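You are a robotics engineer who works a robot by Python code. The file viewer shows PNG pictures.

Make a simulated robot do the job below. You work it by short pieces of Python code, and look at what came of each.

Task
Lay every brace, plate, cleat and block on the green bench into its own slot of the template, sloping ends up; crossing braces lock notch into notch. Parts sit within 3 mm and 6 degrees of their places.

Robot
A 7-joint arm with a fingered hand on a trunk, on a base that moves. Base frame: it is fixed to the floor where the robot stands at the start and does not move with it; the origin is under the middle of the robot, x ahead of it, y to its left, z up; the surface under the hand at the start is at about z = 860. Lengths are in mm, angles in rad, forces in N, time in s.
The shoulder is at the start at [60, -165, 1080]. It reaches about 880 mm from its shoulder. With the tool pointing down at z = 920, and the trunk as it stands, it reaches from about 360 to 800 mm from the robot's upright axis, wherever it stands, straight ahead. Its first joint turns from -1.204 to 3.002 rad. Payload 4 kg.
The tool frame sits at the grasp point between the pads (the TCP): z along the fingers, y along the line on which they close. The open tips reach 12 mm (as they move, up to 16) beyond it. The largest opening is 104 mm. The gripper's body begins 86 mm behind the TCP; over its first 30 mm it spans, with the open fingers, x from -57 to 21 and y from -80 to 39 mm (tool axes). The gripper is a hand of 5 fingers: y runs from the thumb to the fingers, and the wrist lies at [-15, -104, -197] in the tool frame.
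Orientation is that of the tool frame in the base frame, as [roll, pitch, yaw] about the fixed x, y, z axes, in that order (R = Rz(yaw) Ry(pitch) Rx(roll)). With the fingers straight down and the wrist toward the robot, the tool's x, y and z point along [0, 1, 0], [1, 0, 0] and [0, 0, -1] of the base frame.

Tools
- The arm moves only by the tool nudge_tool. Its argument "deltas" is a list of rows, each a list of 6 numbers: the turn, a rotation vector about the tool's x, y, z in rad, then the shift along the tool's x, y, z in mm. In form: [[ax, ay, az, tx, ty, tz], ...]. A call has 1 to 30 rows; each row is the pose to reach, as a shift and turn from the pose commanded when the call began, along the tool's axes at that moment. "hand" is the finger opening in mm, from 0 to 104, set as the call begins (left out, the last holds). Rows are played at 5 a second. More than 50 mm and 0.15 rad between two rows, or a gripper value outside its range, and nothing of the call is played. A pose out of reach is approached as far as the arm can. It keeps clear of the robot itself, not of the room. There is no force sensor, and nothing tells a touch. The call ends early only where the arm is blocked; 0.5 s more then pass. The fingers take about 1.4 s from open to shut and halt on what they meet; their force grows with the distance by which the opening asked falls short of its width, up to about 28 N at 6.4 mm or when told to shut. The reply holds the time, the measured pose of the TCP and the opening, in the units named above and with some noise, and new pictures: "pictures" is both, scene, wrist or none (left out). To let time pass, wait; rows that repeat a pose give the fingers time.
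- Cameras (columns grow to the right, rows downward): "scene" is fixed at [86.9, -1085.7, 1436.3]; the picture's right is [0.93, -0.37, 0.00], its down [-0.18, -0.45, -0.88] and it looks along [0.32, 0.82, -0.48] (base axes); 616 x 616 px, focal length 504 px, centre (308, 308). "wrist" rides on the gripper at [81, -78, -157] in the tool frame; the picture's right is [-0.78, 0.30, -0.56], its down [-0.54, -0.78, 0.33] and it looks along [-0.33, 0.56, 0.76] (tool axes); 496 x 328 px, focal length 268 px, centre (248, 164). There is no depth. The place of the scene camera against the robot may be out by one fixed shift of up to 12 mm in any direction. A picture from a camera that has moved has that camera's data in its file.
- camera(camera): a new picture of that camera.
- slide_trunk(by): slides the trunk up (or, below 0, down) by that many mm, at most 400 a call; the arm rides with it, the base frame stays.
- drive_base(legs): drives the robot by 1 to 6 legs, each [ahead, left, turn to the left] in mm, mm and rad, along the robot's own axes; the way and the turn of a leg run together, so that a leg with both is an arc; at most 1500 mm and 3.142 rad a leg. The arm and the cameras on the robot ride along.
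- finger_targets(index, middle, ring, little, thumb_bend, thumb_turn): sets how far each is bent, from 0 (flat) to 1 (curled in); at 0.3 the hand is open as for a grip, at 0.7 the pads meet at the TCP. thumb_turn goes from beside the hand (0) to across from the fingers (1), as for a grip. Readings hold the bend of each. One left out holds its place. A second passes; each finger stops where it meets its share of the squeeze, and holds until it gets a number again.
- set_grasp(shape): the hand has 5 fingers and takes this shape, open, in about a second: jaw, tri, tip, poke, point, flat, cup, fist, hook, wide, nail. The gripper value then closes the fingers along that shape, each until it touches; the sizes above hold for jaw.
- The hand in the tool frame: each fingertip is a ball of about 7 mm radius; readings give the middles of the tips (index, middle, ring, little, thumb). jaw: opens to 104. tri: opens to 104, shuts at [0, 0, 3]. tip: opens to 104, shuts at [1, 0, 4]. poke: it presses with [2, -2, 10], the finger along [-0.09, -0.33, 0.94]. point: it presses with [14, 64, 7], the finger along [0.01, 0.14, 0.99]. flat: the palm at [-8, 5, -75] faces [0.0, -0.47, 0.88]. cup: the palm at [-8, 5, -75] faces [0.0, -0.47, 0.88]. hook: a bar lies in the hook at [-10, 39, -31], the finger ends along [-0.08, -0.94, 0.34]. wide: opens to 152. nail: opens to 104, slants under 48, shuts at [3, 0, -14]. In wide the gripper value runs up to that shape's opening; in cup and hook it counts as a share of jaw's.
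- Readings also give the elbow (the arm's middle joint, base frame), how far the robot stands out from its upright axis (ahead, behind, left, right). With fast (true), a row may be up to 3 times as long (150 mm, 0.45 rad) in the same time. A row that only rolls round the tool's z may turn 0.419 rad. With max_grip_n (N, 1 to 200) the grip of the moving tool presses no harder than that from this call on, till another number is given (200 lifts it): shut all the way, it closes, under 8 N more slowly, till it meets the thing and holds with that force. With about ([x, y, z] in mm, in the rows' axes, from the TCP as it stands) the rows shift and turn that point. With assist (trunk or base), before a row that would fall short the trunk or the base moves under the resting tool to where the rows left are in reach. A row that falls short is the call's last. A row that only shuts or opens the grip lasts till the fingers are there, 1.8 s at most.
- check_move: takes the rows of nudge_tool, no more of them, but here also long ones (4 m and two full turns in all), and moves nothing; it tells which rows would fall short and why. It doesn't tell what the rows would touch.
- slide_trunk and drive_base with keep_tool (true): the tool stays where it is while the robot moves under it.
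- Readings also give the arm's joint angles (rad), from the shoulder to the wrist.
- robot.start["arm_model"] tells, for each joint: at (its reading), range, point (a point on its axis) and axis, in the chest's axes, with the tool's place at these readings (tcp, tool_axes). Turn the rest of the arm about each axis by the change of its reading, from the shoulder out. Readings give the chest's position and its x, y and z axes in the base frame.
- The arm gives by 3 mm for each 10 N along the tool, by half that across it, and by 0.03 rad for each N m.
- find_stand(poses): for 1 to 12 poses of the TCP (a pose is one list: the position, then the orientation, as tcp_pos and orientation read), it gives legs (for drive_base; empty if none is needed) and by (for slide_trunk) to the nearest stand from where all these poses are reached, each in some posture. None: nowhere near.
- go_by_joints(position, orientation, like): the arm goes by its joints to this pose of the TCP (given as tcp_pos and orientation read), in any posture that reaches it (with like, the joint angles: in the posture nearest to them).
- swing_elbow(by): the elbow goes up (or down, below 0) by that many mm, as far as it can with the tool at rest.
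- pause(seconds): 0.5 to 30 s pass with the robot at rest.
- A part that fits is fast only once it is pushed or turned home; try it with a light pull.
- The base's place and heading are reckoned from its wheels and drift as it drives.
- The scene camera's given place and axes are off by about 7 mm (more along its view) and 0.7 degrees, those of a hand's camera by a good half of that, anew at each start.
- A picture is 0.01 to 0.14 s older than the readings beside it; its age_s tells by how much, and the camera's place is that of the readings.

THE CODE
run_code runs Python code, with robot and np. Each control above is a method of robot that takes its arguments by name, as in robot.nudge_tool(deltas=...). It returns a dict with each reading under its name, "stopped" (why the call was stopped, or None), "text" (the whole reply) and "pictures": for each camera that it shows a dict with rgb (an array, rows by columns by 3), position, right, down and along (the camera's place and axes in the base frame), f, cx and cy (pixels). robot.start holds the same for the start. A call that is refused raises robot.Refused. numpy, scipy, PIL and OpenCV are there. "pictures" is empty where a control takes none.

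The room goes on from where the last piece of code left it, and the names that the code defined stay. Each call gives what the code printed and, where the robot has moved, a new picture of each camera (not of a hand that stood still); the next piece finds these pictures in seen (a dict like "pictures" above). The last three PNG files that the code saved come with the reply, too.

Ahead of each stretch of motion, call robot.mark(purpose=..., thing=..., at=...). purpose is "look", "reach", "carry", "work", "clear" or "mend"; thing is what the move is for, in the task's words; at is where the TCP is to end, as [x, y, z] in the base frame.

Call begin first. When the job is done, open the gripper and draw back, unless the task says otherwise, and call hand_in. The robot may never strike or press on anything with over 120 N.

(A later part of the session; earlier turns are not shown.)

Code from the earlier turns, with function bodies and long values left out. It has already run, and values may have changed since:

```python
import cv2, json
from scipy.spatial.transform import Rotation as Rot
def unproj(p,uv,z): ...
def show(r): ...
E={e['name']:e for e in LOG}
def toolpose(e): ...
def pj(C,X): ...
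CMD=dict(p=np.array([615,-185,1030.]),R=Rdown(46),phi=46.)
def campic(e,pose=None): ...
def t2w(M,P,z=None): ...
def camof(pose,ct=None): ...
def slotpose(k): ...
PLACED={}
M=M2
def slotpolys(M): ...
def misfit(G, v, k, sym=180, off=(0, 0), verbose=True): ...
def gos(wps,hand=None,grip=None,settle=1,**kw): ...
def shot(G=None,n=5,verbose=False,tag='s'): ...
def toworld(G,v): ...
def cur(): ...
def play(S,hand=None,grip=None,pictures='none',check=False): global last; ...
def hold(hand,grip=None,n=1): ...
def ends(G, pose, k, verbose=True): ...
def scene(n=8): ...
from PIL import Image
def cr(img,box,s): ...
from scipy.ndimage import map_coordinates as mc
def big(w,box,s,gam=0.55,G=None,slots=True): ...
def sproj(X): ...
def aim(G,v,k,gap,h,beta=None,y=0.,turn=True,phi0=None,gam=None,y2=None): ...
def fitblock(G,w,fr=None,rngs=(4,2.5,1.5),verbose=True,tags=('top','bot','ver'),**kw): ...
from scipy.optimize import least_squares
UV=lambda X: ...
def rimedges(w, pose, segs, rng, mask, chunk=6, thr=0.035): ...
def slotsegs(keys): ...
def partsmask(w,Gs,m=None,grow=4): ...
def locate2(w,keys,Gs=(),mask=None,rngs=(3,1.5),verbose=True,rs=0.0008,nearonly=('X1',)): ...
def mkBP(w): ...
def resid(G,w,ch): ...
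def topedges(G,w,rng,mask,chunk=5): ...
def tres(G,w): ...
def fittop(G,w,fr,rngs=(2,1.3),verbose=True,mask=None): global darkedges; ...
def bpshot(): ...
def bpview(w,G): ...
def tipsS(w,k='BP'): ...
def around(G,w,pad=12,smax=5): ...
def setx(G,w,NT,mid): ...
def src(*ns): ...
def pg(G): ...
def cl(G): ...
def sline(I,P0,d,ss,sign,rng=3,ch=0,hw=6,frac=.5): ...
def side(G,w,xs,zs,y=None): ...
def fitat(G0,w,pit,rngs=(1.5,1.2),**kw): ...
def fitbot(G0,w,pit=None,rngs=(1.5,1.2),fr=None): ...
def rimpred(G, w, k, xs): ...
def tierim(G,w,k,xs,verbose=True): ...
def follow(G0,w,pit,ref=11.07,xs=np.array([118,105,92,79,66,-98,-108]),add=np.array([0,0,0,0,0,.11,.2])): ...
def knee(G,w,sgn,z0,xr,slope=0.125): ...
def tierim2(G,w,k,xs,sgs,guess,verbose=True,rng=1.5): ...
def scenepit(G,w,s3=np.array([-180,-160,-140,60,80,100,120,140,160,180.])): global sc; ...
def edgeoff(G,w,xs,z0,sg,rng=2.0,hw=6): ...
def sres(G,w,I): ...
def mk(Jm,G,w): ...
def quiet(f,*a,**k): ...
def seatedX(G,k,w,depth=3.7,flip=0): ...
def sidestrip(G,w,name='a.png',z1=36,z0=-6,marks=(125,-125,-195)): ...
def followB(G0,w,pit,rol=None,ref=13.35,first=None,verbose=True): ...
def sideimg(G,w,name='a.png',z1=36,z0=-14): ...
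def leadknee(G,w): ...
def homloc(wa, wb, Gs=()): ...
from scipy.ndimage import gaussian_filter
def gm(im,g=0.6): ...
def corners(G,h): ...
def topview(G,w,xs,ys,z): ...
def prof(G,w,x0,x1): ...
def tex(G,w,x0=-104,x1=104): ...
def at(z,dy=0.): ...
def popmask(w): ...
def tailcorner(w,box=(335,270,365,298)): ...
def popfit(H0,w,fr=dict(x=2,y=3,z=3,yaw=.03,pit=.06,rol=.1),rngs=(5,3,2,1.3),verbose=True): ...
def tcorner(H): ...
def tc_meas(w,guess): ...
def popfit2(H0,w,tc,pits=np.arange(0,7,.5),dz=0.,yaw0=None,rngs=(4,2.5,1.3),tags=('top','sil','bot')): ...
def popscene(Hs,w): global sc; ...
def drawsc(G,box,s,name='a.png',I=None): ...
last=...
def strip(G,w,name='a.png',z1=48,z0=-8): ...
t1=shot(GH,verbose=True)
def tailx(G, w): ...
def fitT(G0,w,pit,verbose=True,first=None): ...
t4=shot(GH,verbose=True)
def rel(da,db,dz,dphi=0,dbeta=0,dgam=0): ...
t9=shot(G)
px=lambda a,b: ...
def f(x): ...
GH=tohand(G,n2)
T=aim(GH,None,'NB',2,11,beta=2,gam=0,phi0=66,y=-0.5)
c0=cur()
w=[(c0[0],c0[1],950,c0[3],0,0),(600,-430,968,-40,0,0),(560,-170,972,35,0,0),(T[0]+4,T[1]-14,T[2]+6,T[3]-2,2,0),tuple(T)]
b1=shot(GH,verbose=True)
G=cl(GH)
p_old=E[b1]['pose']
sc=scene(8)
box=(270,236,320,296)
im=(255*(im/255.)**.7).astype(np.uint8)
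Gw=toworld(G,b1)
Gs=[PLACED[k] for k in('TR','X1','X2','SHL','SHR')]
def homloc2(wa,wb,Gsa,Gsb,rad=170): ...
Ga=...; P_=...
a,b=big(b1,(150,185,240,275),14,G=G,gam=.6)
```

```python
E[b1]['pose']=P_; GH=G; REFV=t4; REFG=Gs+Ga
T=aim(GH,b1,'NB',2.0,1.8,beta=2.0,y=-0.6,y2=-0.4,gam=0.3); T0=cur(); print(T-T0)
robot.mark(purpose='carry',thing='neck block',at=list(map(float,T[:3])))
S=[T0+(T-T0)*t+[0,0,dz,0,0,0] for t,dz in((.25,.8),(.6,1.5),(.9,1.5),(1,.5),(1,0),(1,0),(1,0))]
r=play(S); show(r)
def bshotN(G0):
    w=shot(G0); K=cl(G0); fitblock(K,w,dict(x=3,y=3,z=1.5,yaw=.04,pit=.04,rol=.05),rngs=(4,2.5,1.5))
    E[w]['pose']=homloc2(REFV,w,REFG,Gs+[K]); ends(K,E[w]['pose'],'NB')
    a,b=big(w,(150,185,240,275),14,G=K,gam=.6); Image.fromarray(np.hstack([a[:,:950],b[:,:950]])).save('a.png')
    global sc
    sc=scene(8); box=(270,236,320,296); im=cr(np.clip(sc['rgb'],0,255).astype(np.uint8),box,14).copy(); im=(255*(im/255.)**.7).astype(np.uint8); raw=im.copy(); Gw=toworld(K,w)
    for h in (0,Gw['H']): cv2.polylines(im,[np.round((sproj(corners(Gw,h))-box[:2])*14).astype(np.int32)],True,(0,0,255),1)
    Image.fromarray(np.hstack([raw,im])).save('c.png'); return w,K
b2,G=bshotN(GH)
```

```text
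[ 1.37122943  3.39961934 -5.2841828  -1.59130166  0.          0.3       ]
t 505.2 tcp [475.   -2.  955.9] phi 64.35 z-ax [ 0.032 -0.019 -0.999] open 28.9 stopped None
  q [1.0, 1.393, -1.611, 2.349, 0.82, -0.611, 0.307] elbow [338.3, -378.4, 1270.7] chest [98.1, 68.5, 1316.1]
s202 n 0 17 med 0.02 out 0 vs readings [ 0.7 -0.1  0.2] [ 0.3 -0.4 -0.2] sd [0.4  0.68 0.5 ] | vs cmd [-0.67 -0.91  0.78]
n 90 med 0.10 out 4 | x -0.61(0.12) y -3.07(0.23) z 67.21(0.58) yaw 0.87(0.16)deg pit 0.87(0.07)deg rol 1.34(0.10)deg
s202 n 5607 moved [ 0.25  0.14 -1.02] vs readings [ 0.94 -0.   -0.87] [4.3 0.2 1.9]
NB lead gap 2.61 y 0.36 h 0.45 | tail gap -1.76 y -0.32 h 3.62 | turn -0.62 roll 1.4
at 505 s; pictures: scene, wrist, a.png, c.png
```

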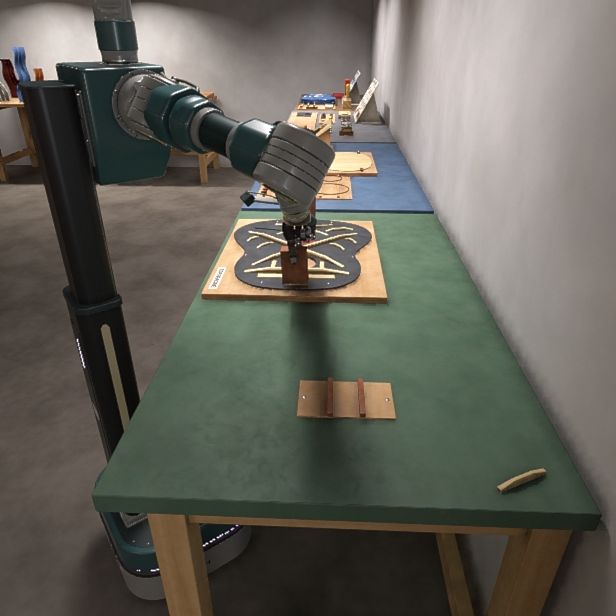

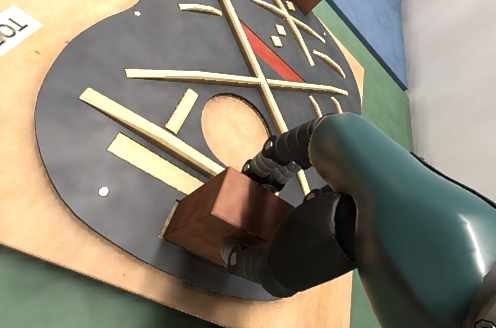

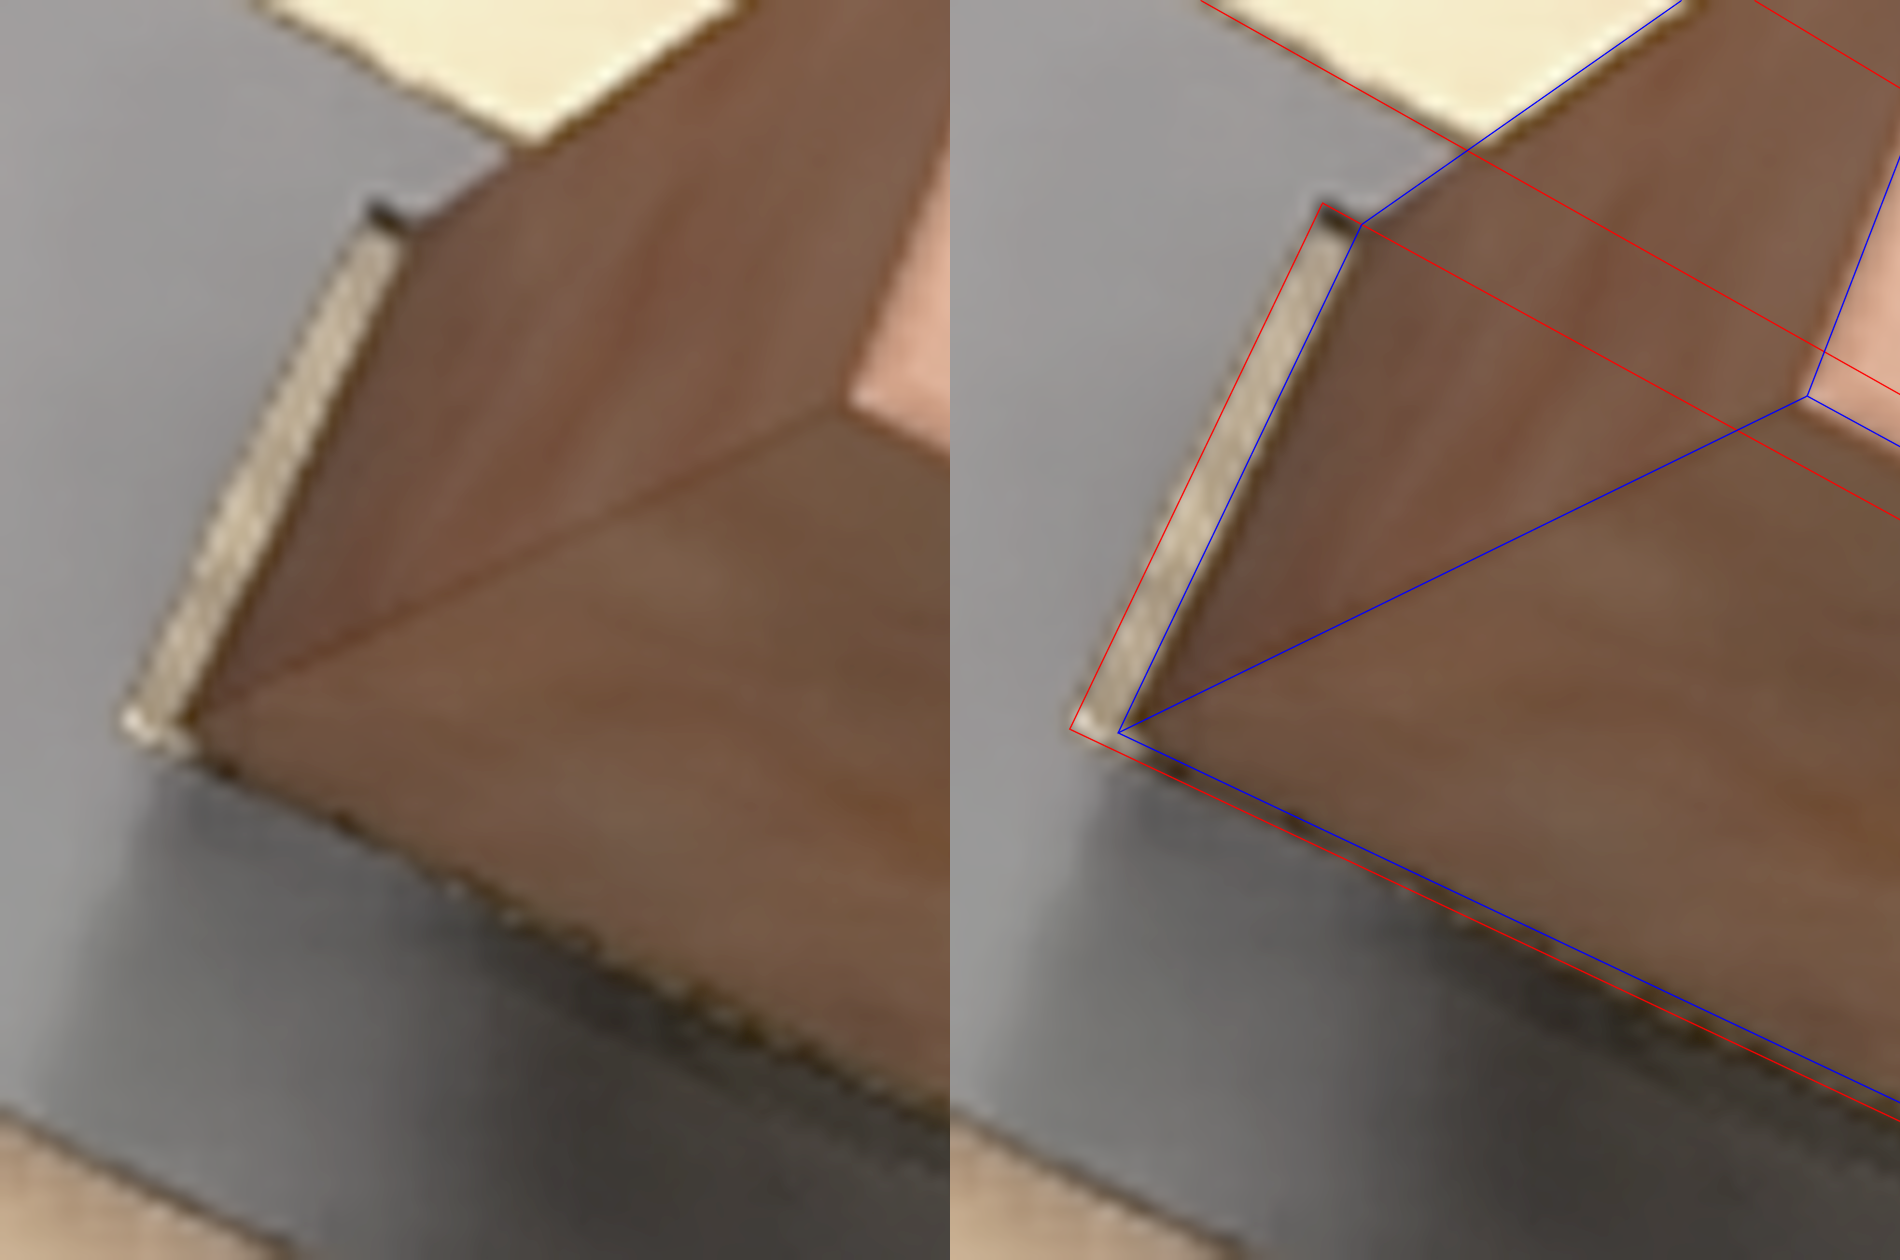

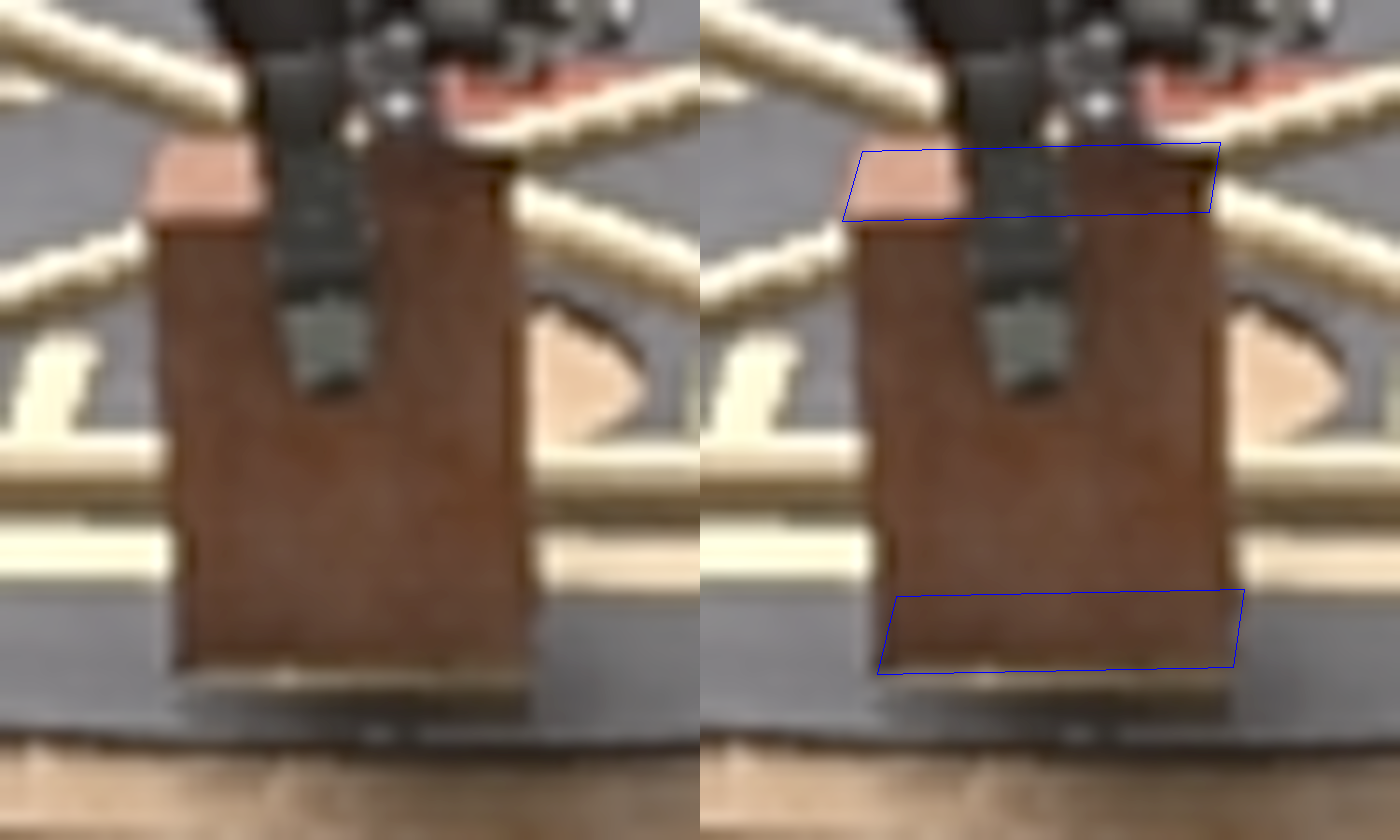

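```python
GH=G; o=ends(GH,E[b2]['pose'],'NB'); T0=cur()
S=[rel(0,-.7,-0.3,.4),rel(0,-.8,-1.2,.5),rel(.3,-.6,-2.0,.5),rel(1.2,-.2,-2.3,.5),rel(2.2,0,-2.4,.5),rel(3.0,0,-2.5,.5)]; S+=[S[-1]]*2
robot.mark(purpose='carry',thing='neck block',at=list(map(float,S[-1][:3])))
r=play(S); show(r); b3,G=bshotN(GH)
```

```text
NB lead gap 2.61 y 0.36 h 0.45 | tail gap -1.76 y -0.32 h 3.62 | turn -0.62 roll 1.4
t 506.9 tcp [472.9  -0.6 954.2] phi 64.92 z-ax [ 0.031 -0.019 -0.999] open 28.9 stopped None
  q [0.993, 1.388, -1.613, 2.351, 0.808, -0.611, 0.311] elbow [338.4, -378.5, 1272.2] chest [98.2, 68.5, 1316.1]
s203 n 0 18 med 0.04 out 0 vs readings [ 0.4 -0.1  0.1] [ 0.3 -0.3 -0.1] sd [0.38 0.66 0.5 ] | vs cmd [-0.78  0.01  1.28]
n 88 med 0.10 out 3 | x -1.93(0.14) y -3.30(0.26) z 67.60(0.63) yaw 1.06(0.16)deg pit 1.94(0.07)deg rol 1.60(0.11)deg
s203 n 5174 moved [ 0.28  0.26 -1.18] vs readings [ 0.64  0.14 -1.07] [5.6 0.  0.4]
NB lead gap 0.45 y 0.79 h -2.64 | tail gap 0.47 y 0.82 h 1.68 | turn 0.02 roll 1.5
at 507 s; pictures: scene, wrist, a.png, c.png
```

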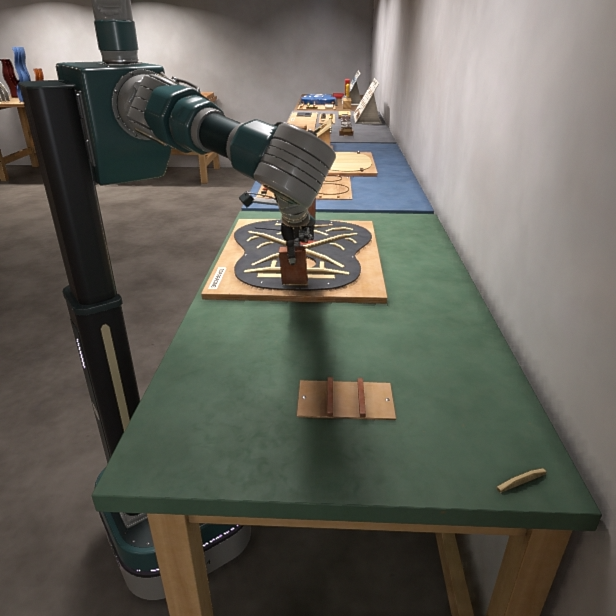

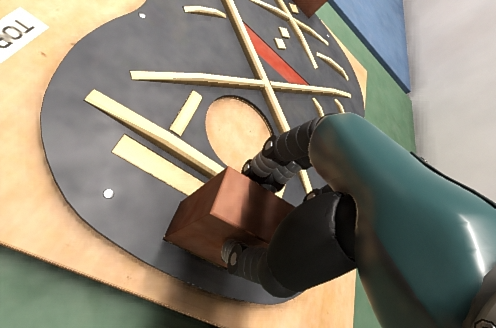

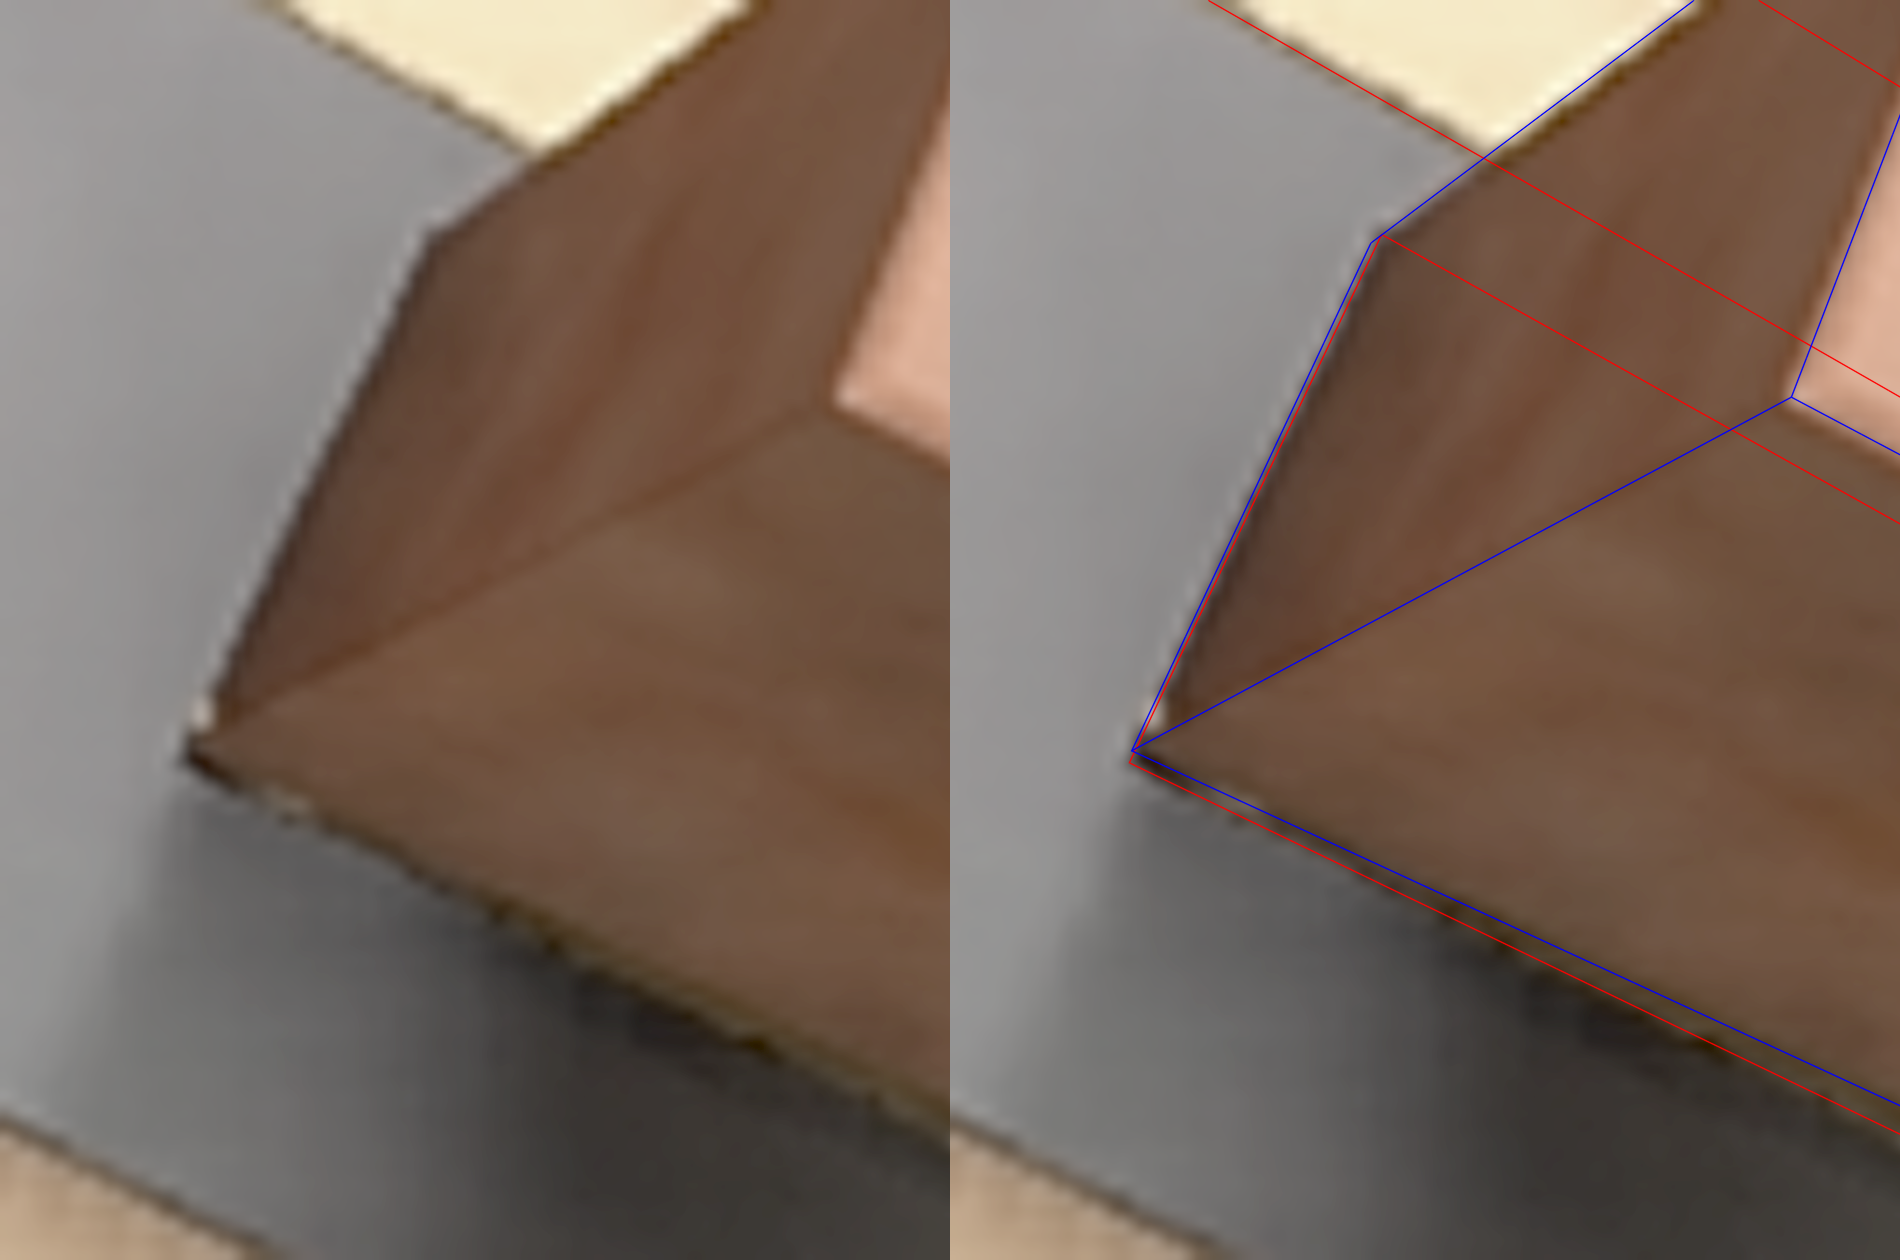

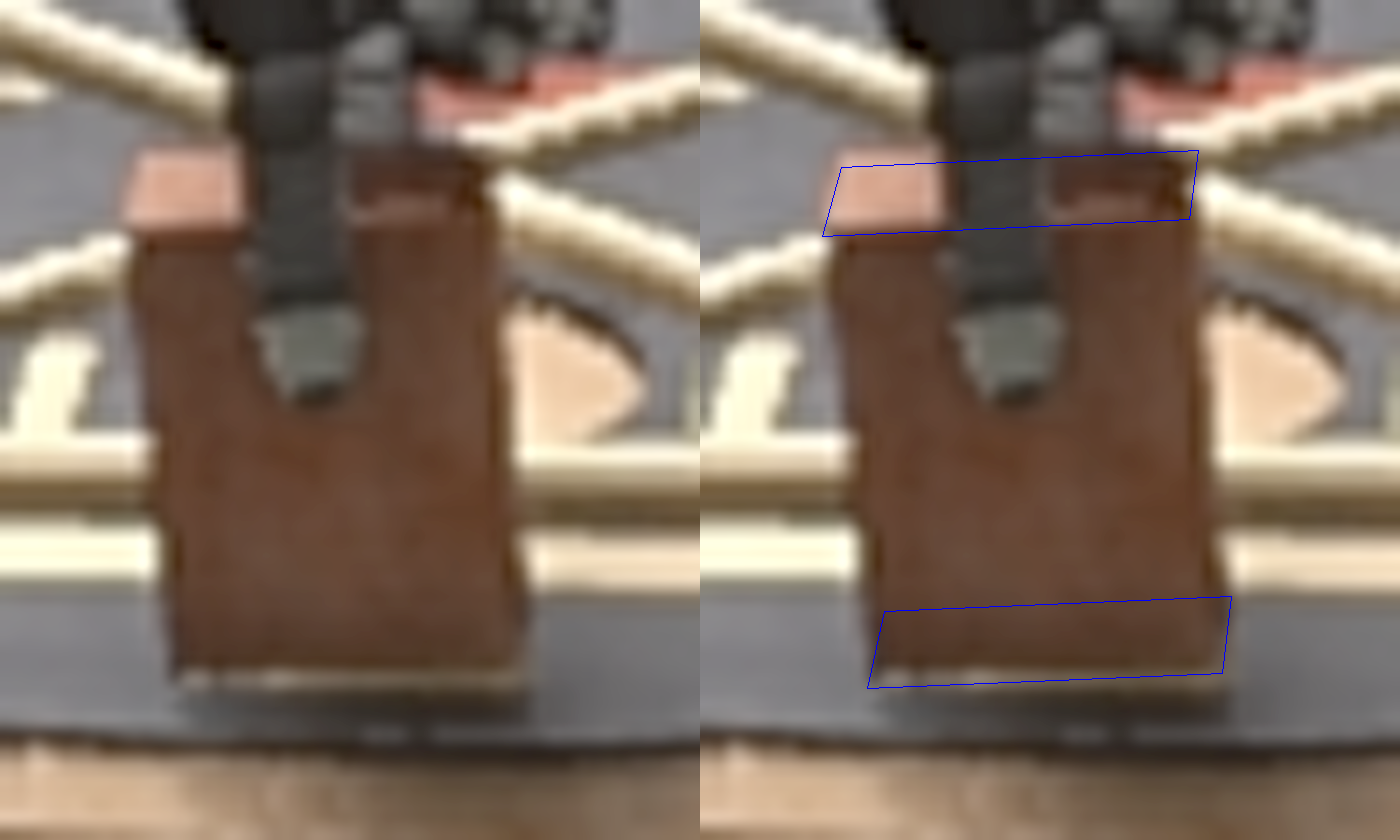

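```python
sc=scene(16); I=sc['rgb']
np.set_printoptions(linewidth=250)
print('cols',list(range(280,311,2)))
for y in range(281,288): print(y,[int(I[y,x,0]) for x in range(280,311,2)],[int(I[y,x,0]-I[y,x,2]) for x in range(282,309,4)])
P=np.array([t2w(M,q) for q in slotpolys(M)['NB']]); print(np.round(sproj(P),2))
print(np.round(sproj(corners(toworld(G,b3),0)),2))
im=cr(np.clip(I,0,255).astype(np.uint8),(285,185,325,230),16); im=(255*(im/255.)**.7).astype(np.uint8); Image.fromarray(im).save('c.png')
KS='NB'
zs=np.arange(14,-14,-1/14.); xs_=np.arange(45,-30,-1/20.)
out=[]
for w_,G_ in((b2,GH),(b3,G)):
    A=np.clip(side(G_,w_,xs_,zs),0,255); A=(255*(A/255)**0.6).astype(np.uint8); rp=rimpred(G_,w_,'NB',xs_)
    for j in range(0,len(xs_),12):
        A[14*14,j:j+2]=(0,0,255); i=int((14-rp[j])*14)
        if 0<=i<len(zs): A[i,j:j+2]=(255,0,0)
    out.append(A)
Image.fromarray(np.vstack(out)).save('a.png')
```

```text
cols [280, 282, 284, 286, 288, 290, 292, 294, 296, 298, 300, 302, 304, 306, 308, 310]
281 [100, 50, 53, 53, 53, 53, 55, 56, 54, 52, 52, 53, 58, 61, 82, 77] [19, 32, 31, 32, 32, 32, 30]
282 [98, 51, 50, 49, 49, 50, 51, 52, 51, 52, 50, 52, 56, 60, 77, 75] [16, 31, 31, 32, 32, 32, 30]
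283 [93, 46, 54, 50, 51, 59, 53, 52, 50, 49, 48, 54, 54, 65, 76, 71] [14, 28, 32, 31, 31, 31, 29]
284 [92, 62, 94, 80, 87, 105, 85, 78, 75, 71, 68, 66, 70, 79, 73, 68] [9, 21, 28, 27, 27, 28, 26]
285 [91, 87, 69, 57, 57, 55, 49, 43, 40, 38, 41, 40, 42, 50, 60, 64] [3, 10, 18, 17, 18, 20, 19]
286 [95, 78, 59, 50, 44, 40, 35, 31, 28, 27, 26, 27, 28, 34, 58, 64] [0, 3, 8, 10, 10, 12, 11]
287 [99, 93, 62, 55, 48, 45, 38, 34, 32, 29, 27, 30, 30, 36, 58, 64] [0, 3, 6, 7, 7, 7, 7]
[[281.69 284.58]
 [307.47 285.08]
 [308.07 279.07]
 [282.9  278.59]]
[[281.92 285.15]
 [283.12 279.61]
 [307.91 278.56]
 [307.29 284.1 ]]
at 507 s; pictures: c.png, a.png
```

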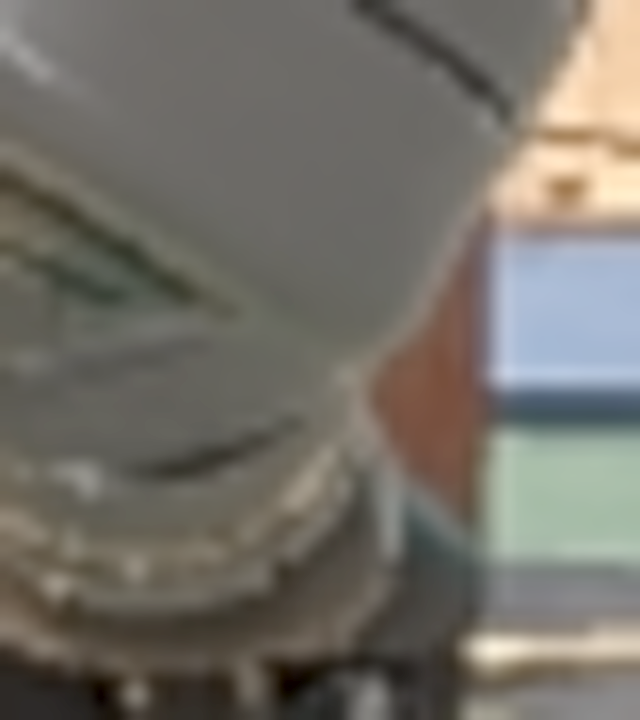

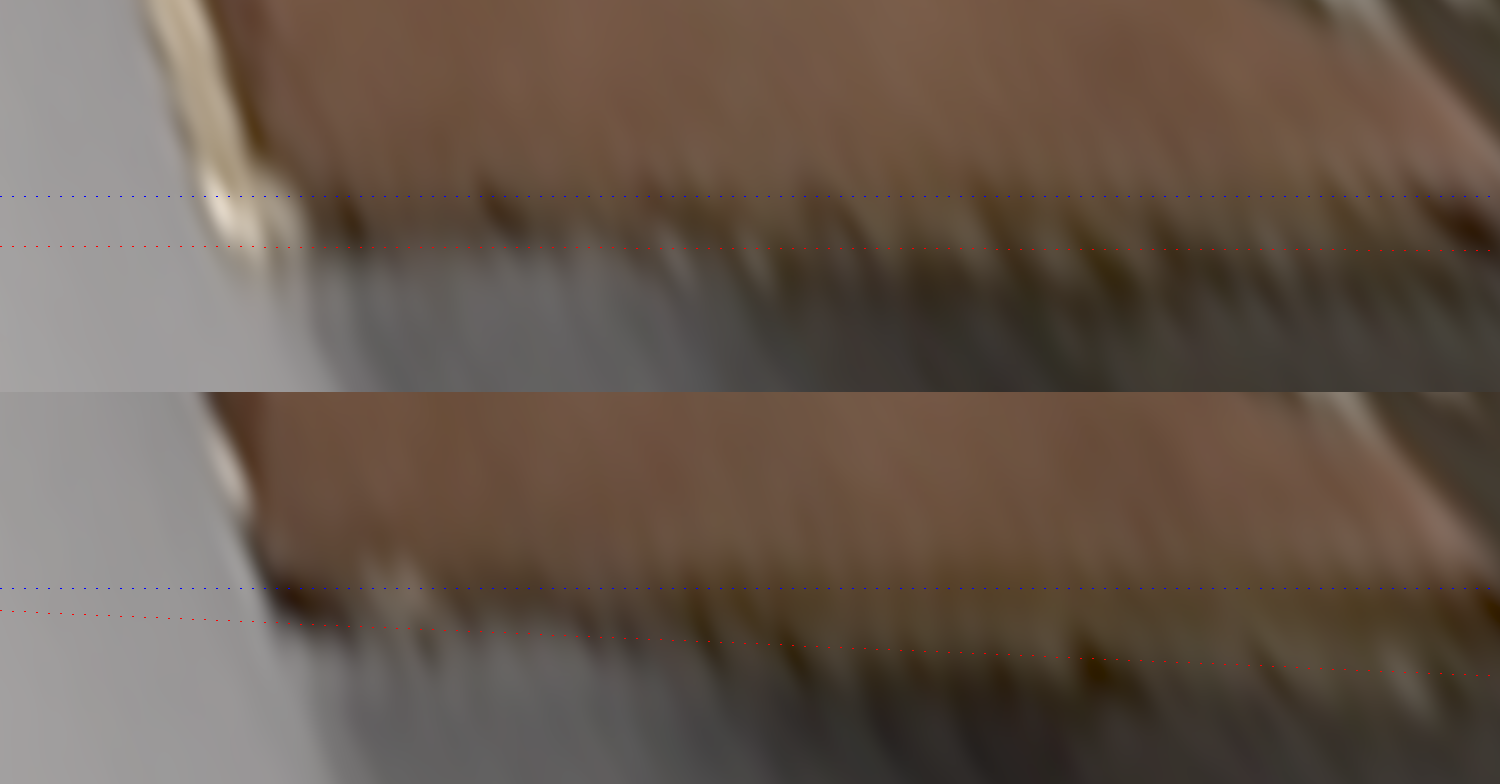

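```python
GH=cl(G); GH['z']-=2.2; GH['x']+=0.5; GH['y']-=0.55; GH['H']-=1.5; o=ends(GH,E[b3]['pose'],'NB'); T0=cur()
T1=aim(GH,b3,'NB',0.1,-2.4,beta=1.6,y=0.1,y2=0.1); T2=aim(GH,b3,'NB',0.1,-3.8,beta=-0.9,y=0.0,y2=0.0,gam=-0.7); print(T0,T1,T2,sep='\n')
S=[T0+(T1-T0)*t for t in(.3,.7,1)]+[T1+(T2-T1)*t for t in(.25,.5,.75,1,1,1)]
robot.mark(purpose='carry',thing='neck block',at=list(map(float,S[-1][:3])))
r=play(S); show(r); b4,G=bshotN(G)
I=sc['rgb']
for y in range(282,287): print(y,[int(I[y,x,0]) for x in range(280,311,2)],[int(I[y,x,0]-I[y,x,2]) for x in range(282,309,4)])
```

```text
NB lead gap -0.13 y 0.25 h -0.46 | tail gap 1.05 y 0.27 h 3.86 | turn 0.02 roll 1.5
[474.68183886  -0.22950994 952.86567366  64.93481854   2.           0.3       ]
[475.25487735  -0.66844997 950.7267413   64.90898201   1.6          0.3       ]
[477.36191646  -3.02613397 948.07326587  64.92722035  -0.9         -0.7       ]
t 508.9 tcp [475.5  -2.4 948.7] phi 65.14 z-ax [-0.007  0.02  -1.   ] open 29.3 stopped None
  q [1.002, 1.398, -1.628, 2.304, 0.935, -0.543, 0.206] elbow [337.1, -378.8, 1271.3] chest [98.3, 68.5, 1316.1]
s204 n 0 20 med 0.03 out 0 vs readings [ 0.3 -0.4 -0.5] [-0.6  0.4 -0.2] sd [0.36 0.65 0.5 ] | vs cmd [-0.85  0.06  0.51]
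n 91 med 0.11 out 4 | x -2.54(0.10) y -1.93(0.17) z 67.81(0.40) yaw 0.20(0.14)deg pit 2.54(0.06)deg rol 0.68(0.09)deg
s204 n 5063 moved [ 0.03 -0.28 -1.59] vs readings [ 0.37 -0.65 -2.06] [9.9 0.1 0.2]
NB lead gap 1.00 y 2.03 h -7.62 | tail gap -0.20 y 1.32 h -5.99 | turn -0.63 roll -0.7
282 [98, 52, 54, 52, 54, 53, 55, 57, 57, 52, 53, 55, 55, 60, 77, 73] [16, 30, 29, 32, 32, 32, 31]
283 [93, 48, 47, 46, 48, 49, 52, 54, 55, 51, 52, 53, 56, 61, 74, 67] [12, 25, 26, 30, 30, 31, 29]
284 [93, 62, 50, 48, 47, 45, 45, 48, 46, 48, 47, 48, 52, 51, 65, 63] [7, 15, 18, 23, 23, 25, 22]
285 [92, 92, 69, 60, 55, 47, 44, 34, 30, 27, 28, 29, 30, 36, 56, 60] [2, 5, 7, 11, 13, 15, 14]
286 [96, 84, 63, 56, 51, 48, 38, 28, 24, 20, 19, 19, 21, 27, 52, 58] [0, 0, 1, 3, 5, 7, 6]
at 509 s; pictures: scene, wrist, a.png, c.png
```

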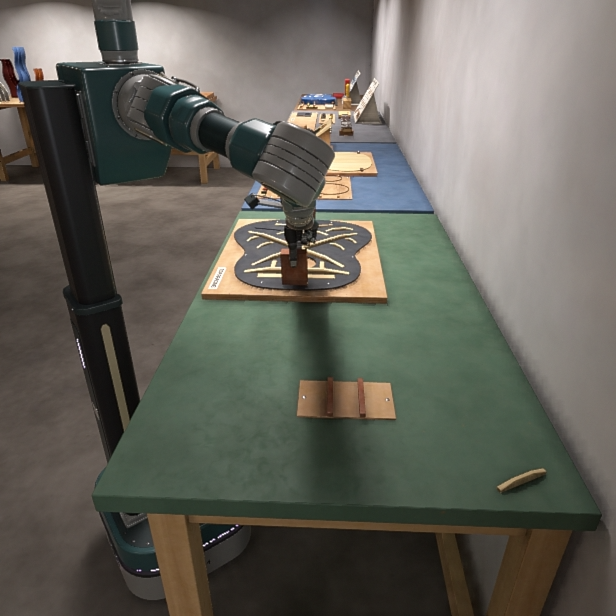

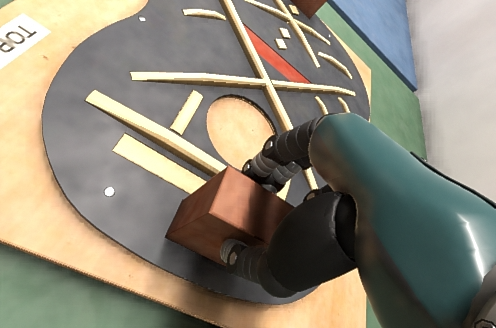

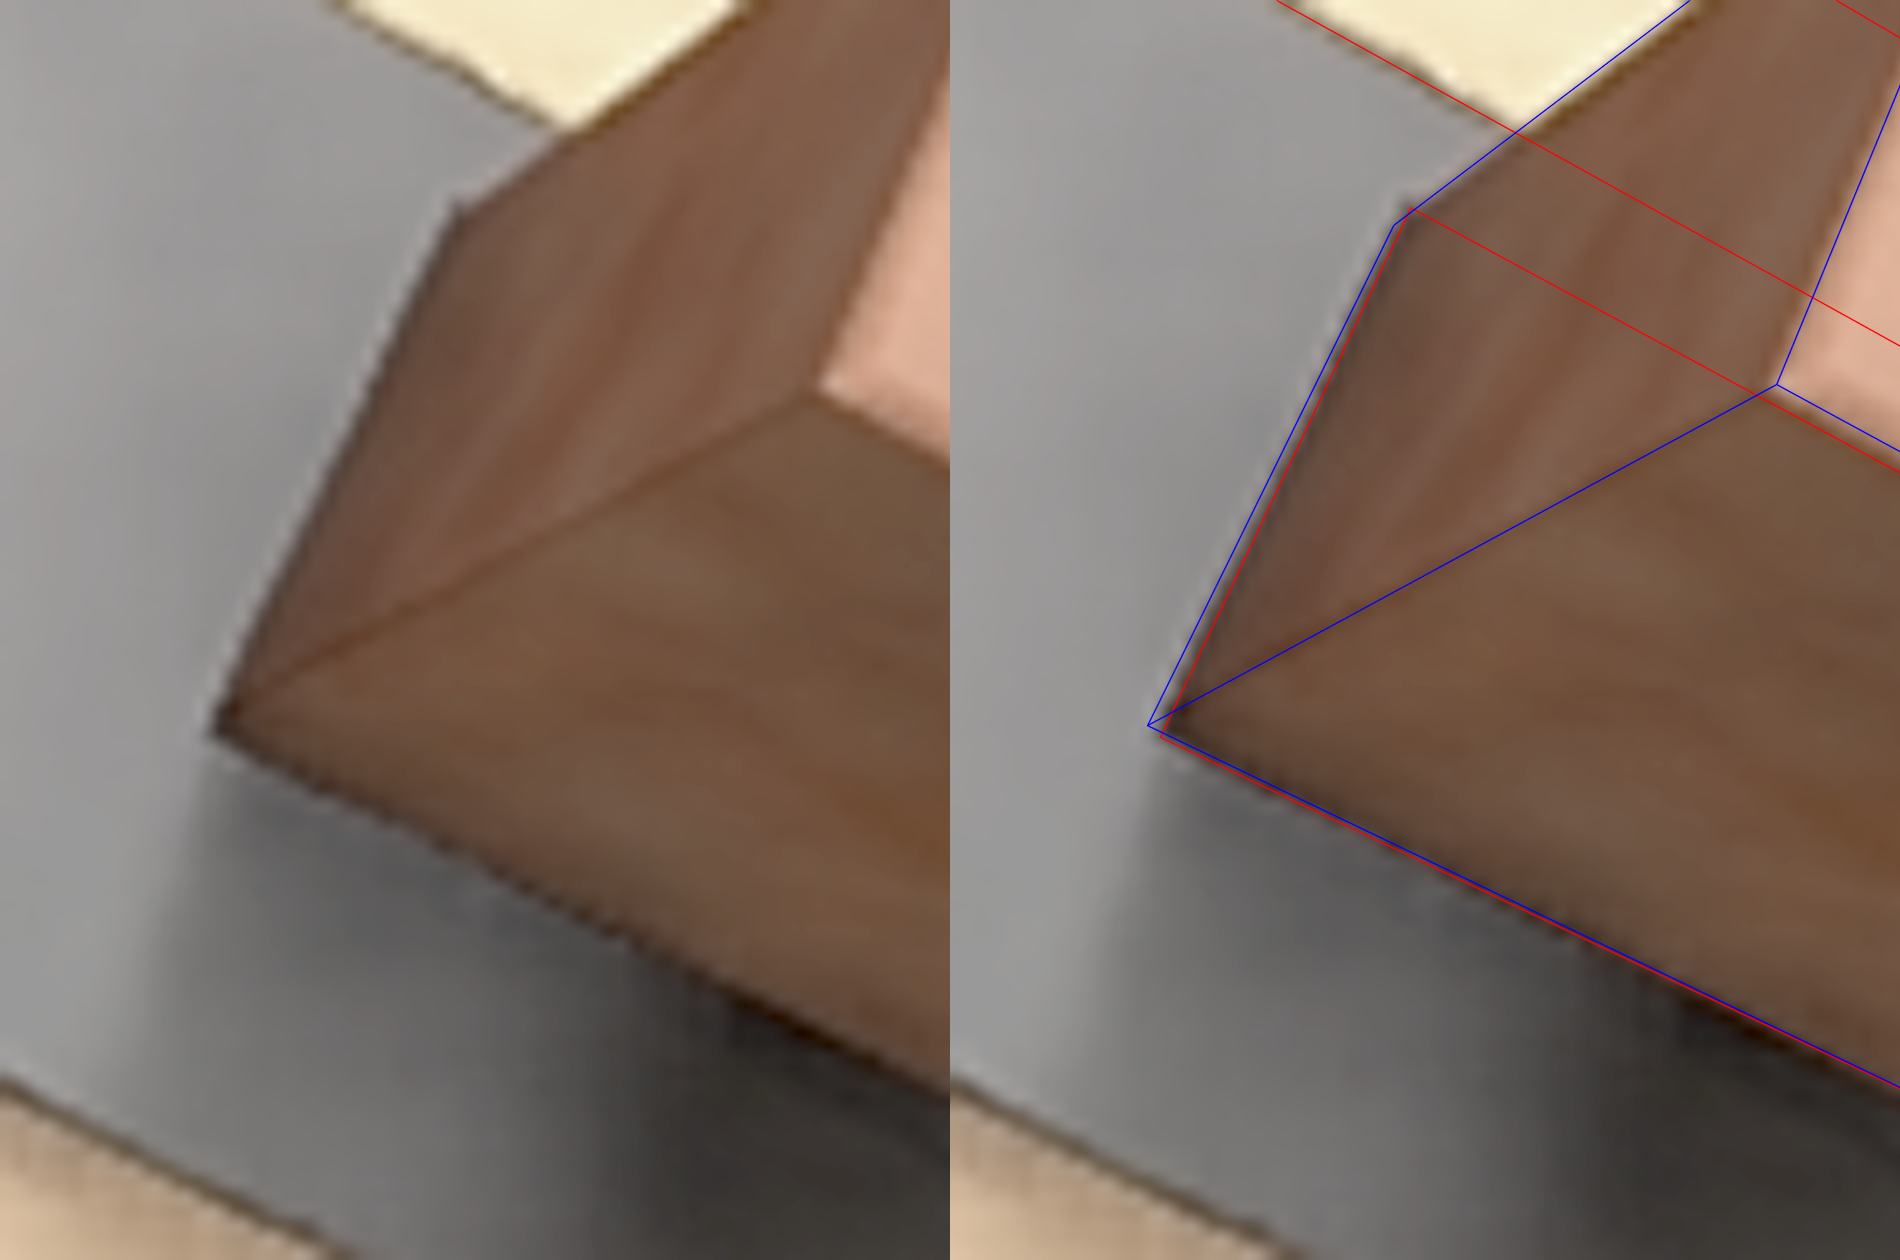

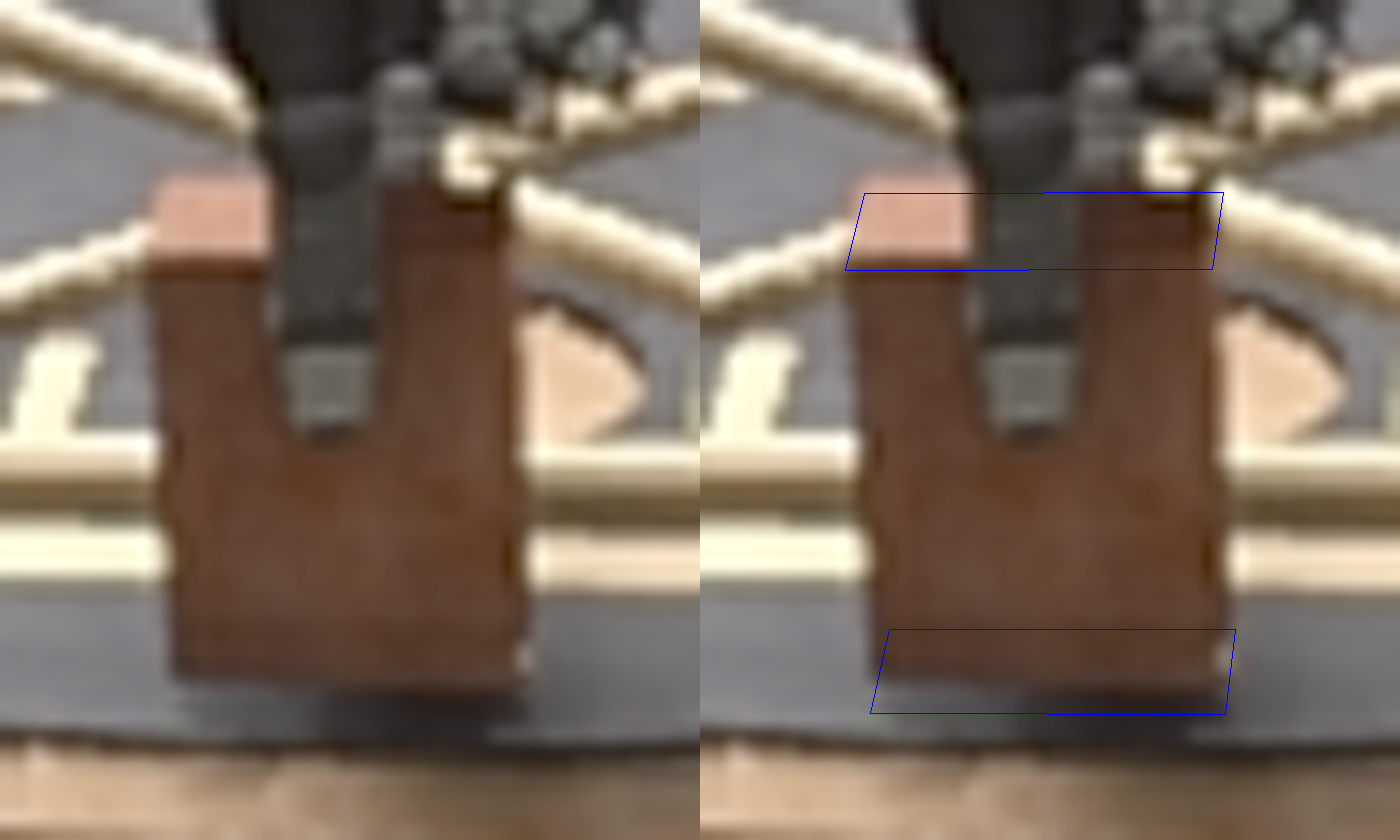

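```python
robot.mark(purpose='clear',thing='neck block',at=list(map(float,CMD['p'])))
r=hold(48); show(r)
b5=shot(G); c,ang=slotpose('NB'); K=dict(x=c[0],y=c[1],z=M['zt']-3.7,yaw=np.radians(ang+180),L=64.,W=34.,H=85.5,pit=0.,rol=0.)
fitblock(K,b5,dict(x=.5,y=.5,H=3,yaw=.01,pit=.03,rol=.03),tags=('top','ver')); misfit(K,b5,'NB',180,(0,0)); print('top',K['z']+K['H'])
a,b=big(b5,(140,150,320,280),10,G=K,gam=.6); Image.fromarray(b).save('a.png')
sc=scene(8); box=(270,236,320,296); im=cr(np.clip(sc['rgb'],0,255).astype(np.uint8),box,14).copy(); im=(255*(im/255.)**.7).astype(np.uint8); raw=im.copy()
for h in (3.7,K['H']): cv2.polylines(im,[np.round((sproj(corners(K,h))-box[:2])*14).astype(np.int32)],True,(0,0,255),1)
Image.fromarray(np.hstack([raw,im])).save('c.png')
```

```text
t 510.6 open 47.9 tips [[8.9, 31.1, 3.7], [-8.8, 30.6, 4.2], [0.0, -31.8, 2.5]]
t 510.6 tcp [475.4  -2.1 948.4] phi 65.15 z-ax [-0.008  0.018 -1.   ] open 47.9 stopped None
  q [0.998, 1.395, -1.627, 2.306, 0.93, -0.545, 0.211] elbow [339.6, -375.5, 1271.4] chest [98.0, 68.5, 1316.1]
s205 n 0 20 med 0.04 out 0 vs readings [ 0.   0.3 -0. ] [-0.2  0.5 -0.2] sd [0.36 0.65 0.49] | vs cmd [-1.62  0.76  0.04]
n 68 med 0.07 out 3 | x 476.68(0.38) y -4.94(0.28) H 84.92(0.76) yaw 155.06(0.18)deg pit -0.05(0.21)deg rol 0.04(0.28)deg
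NB off along -0.16 across -0.53 height -3.70 turn -0.90 deg; pitch 0.05 roll 0.04 world [ 0.36  0.42 -3.7 ]
top 967.1590177979218
at 511 s; pictures: scene, wrist, a.png, c.png
```

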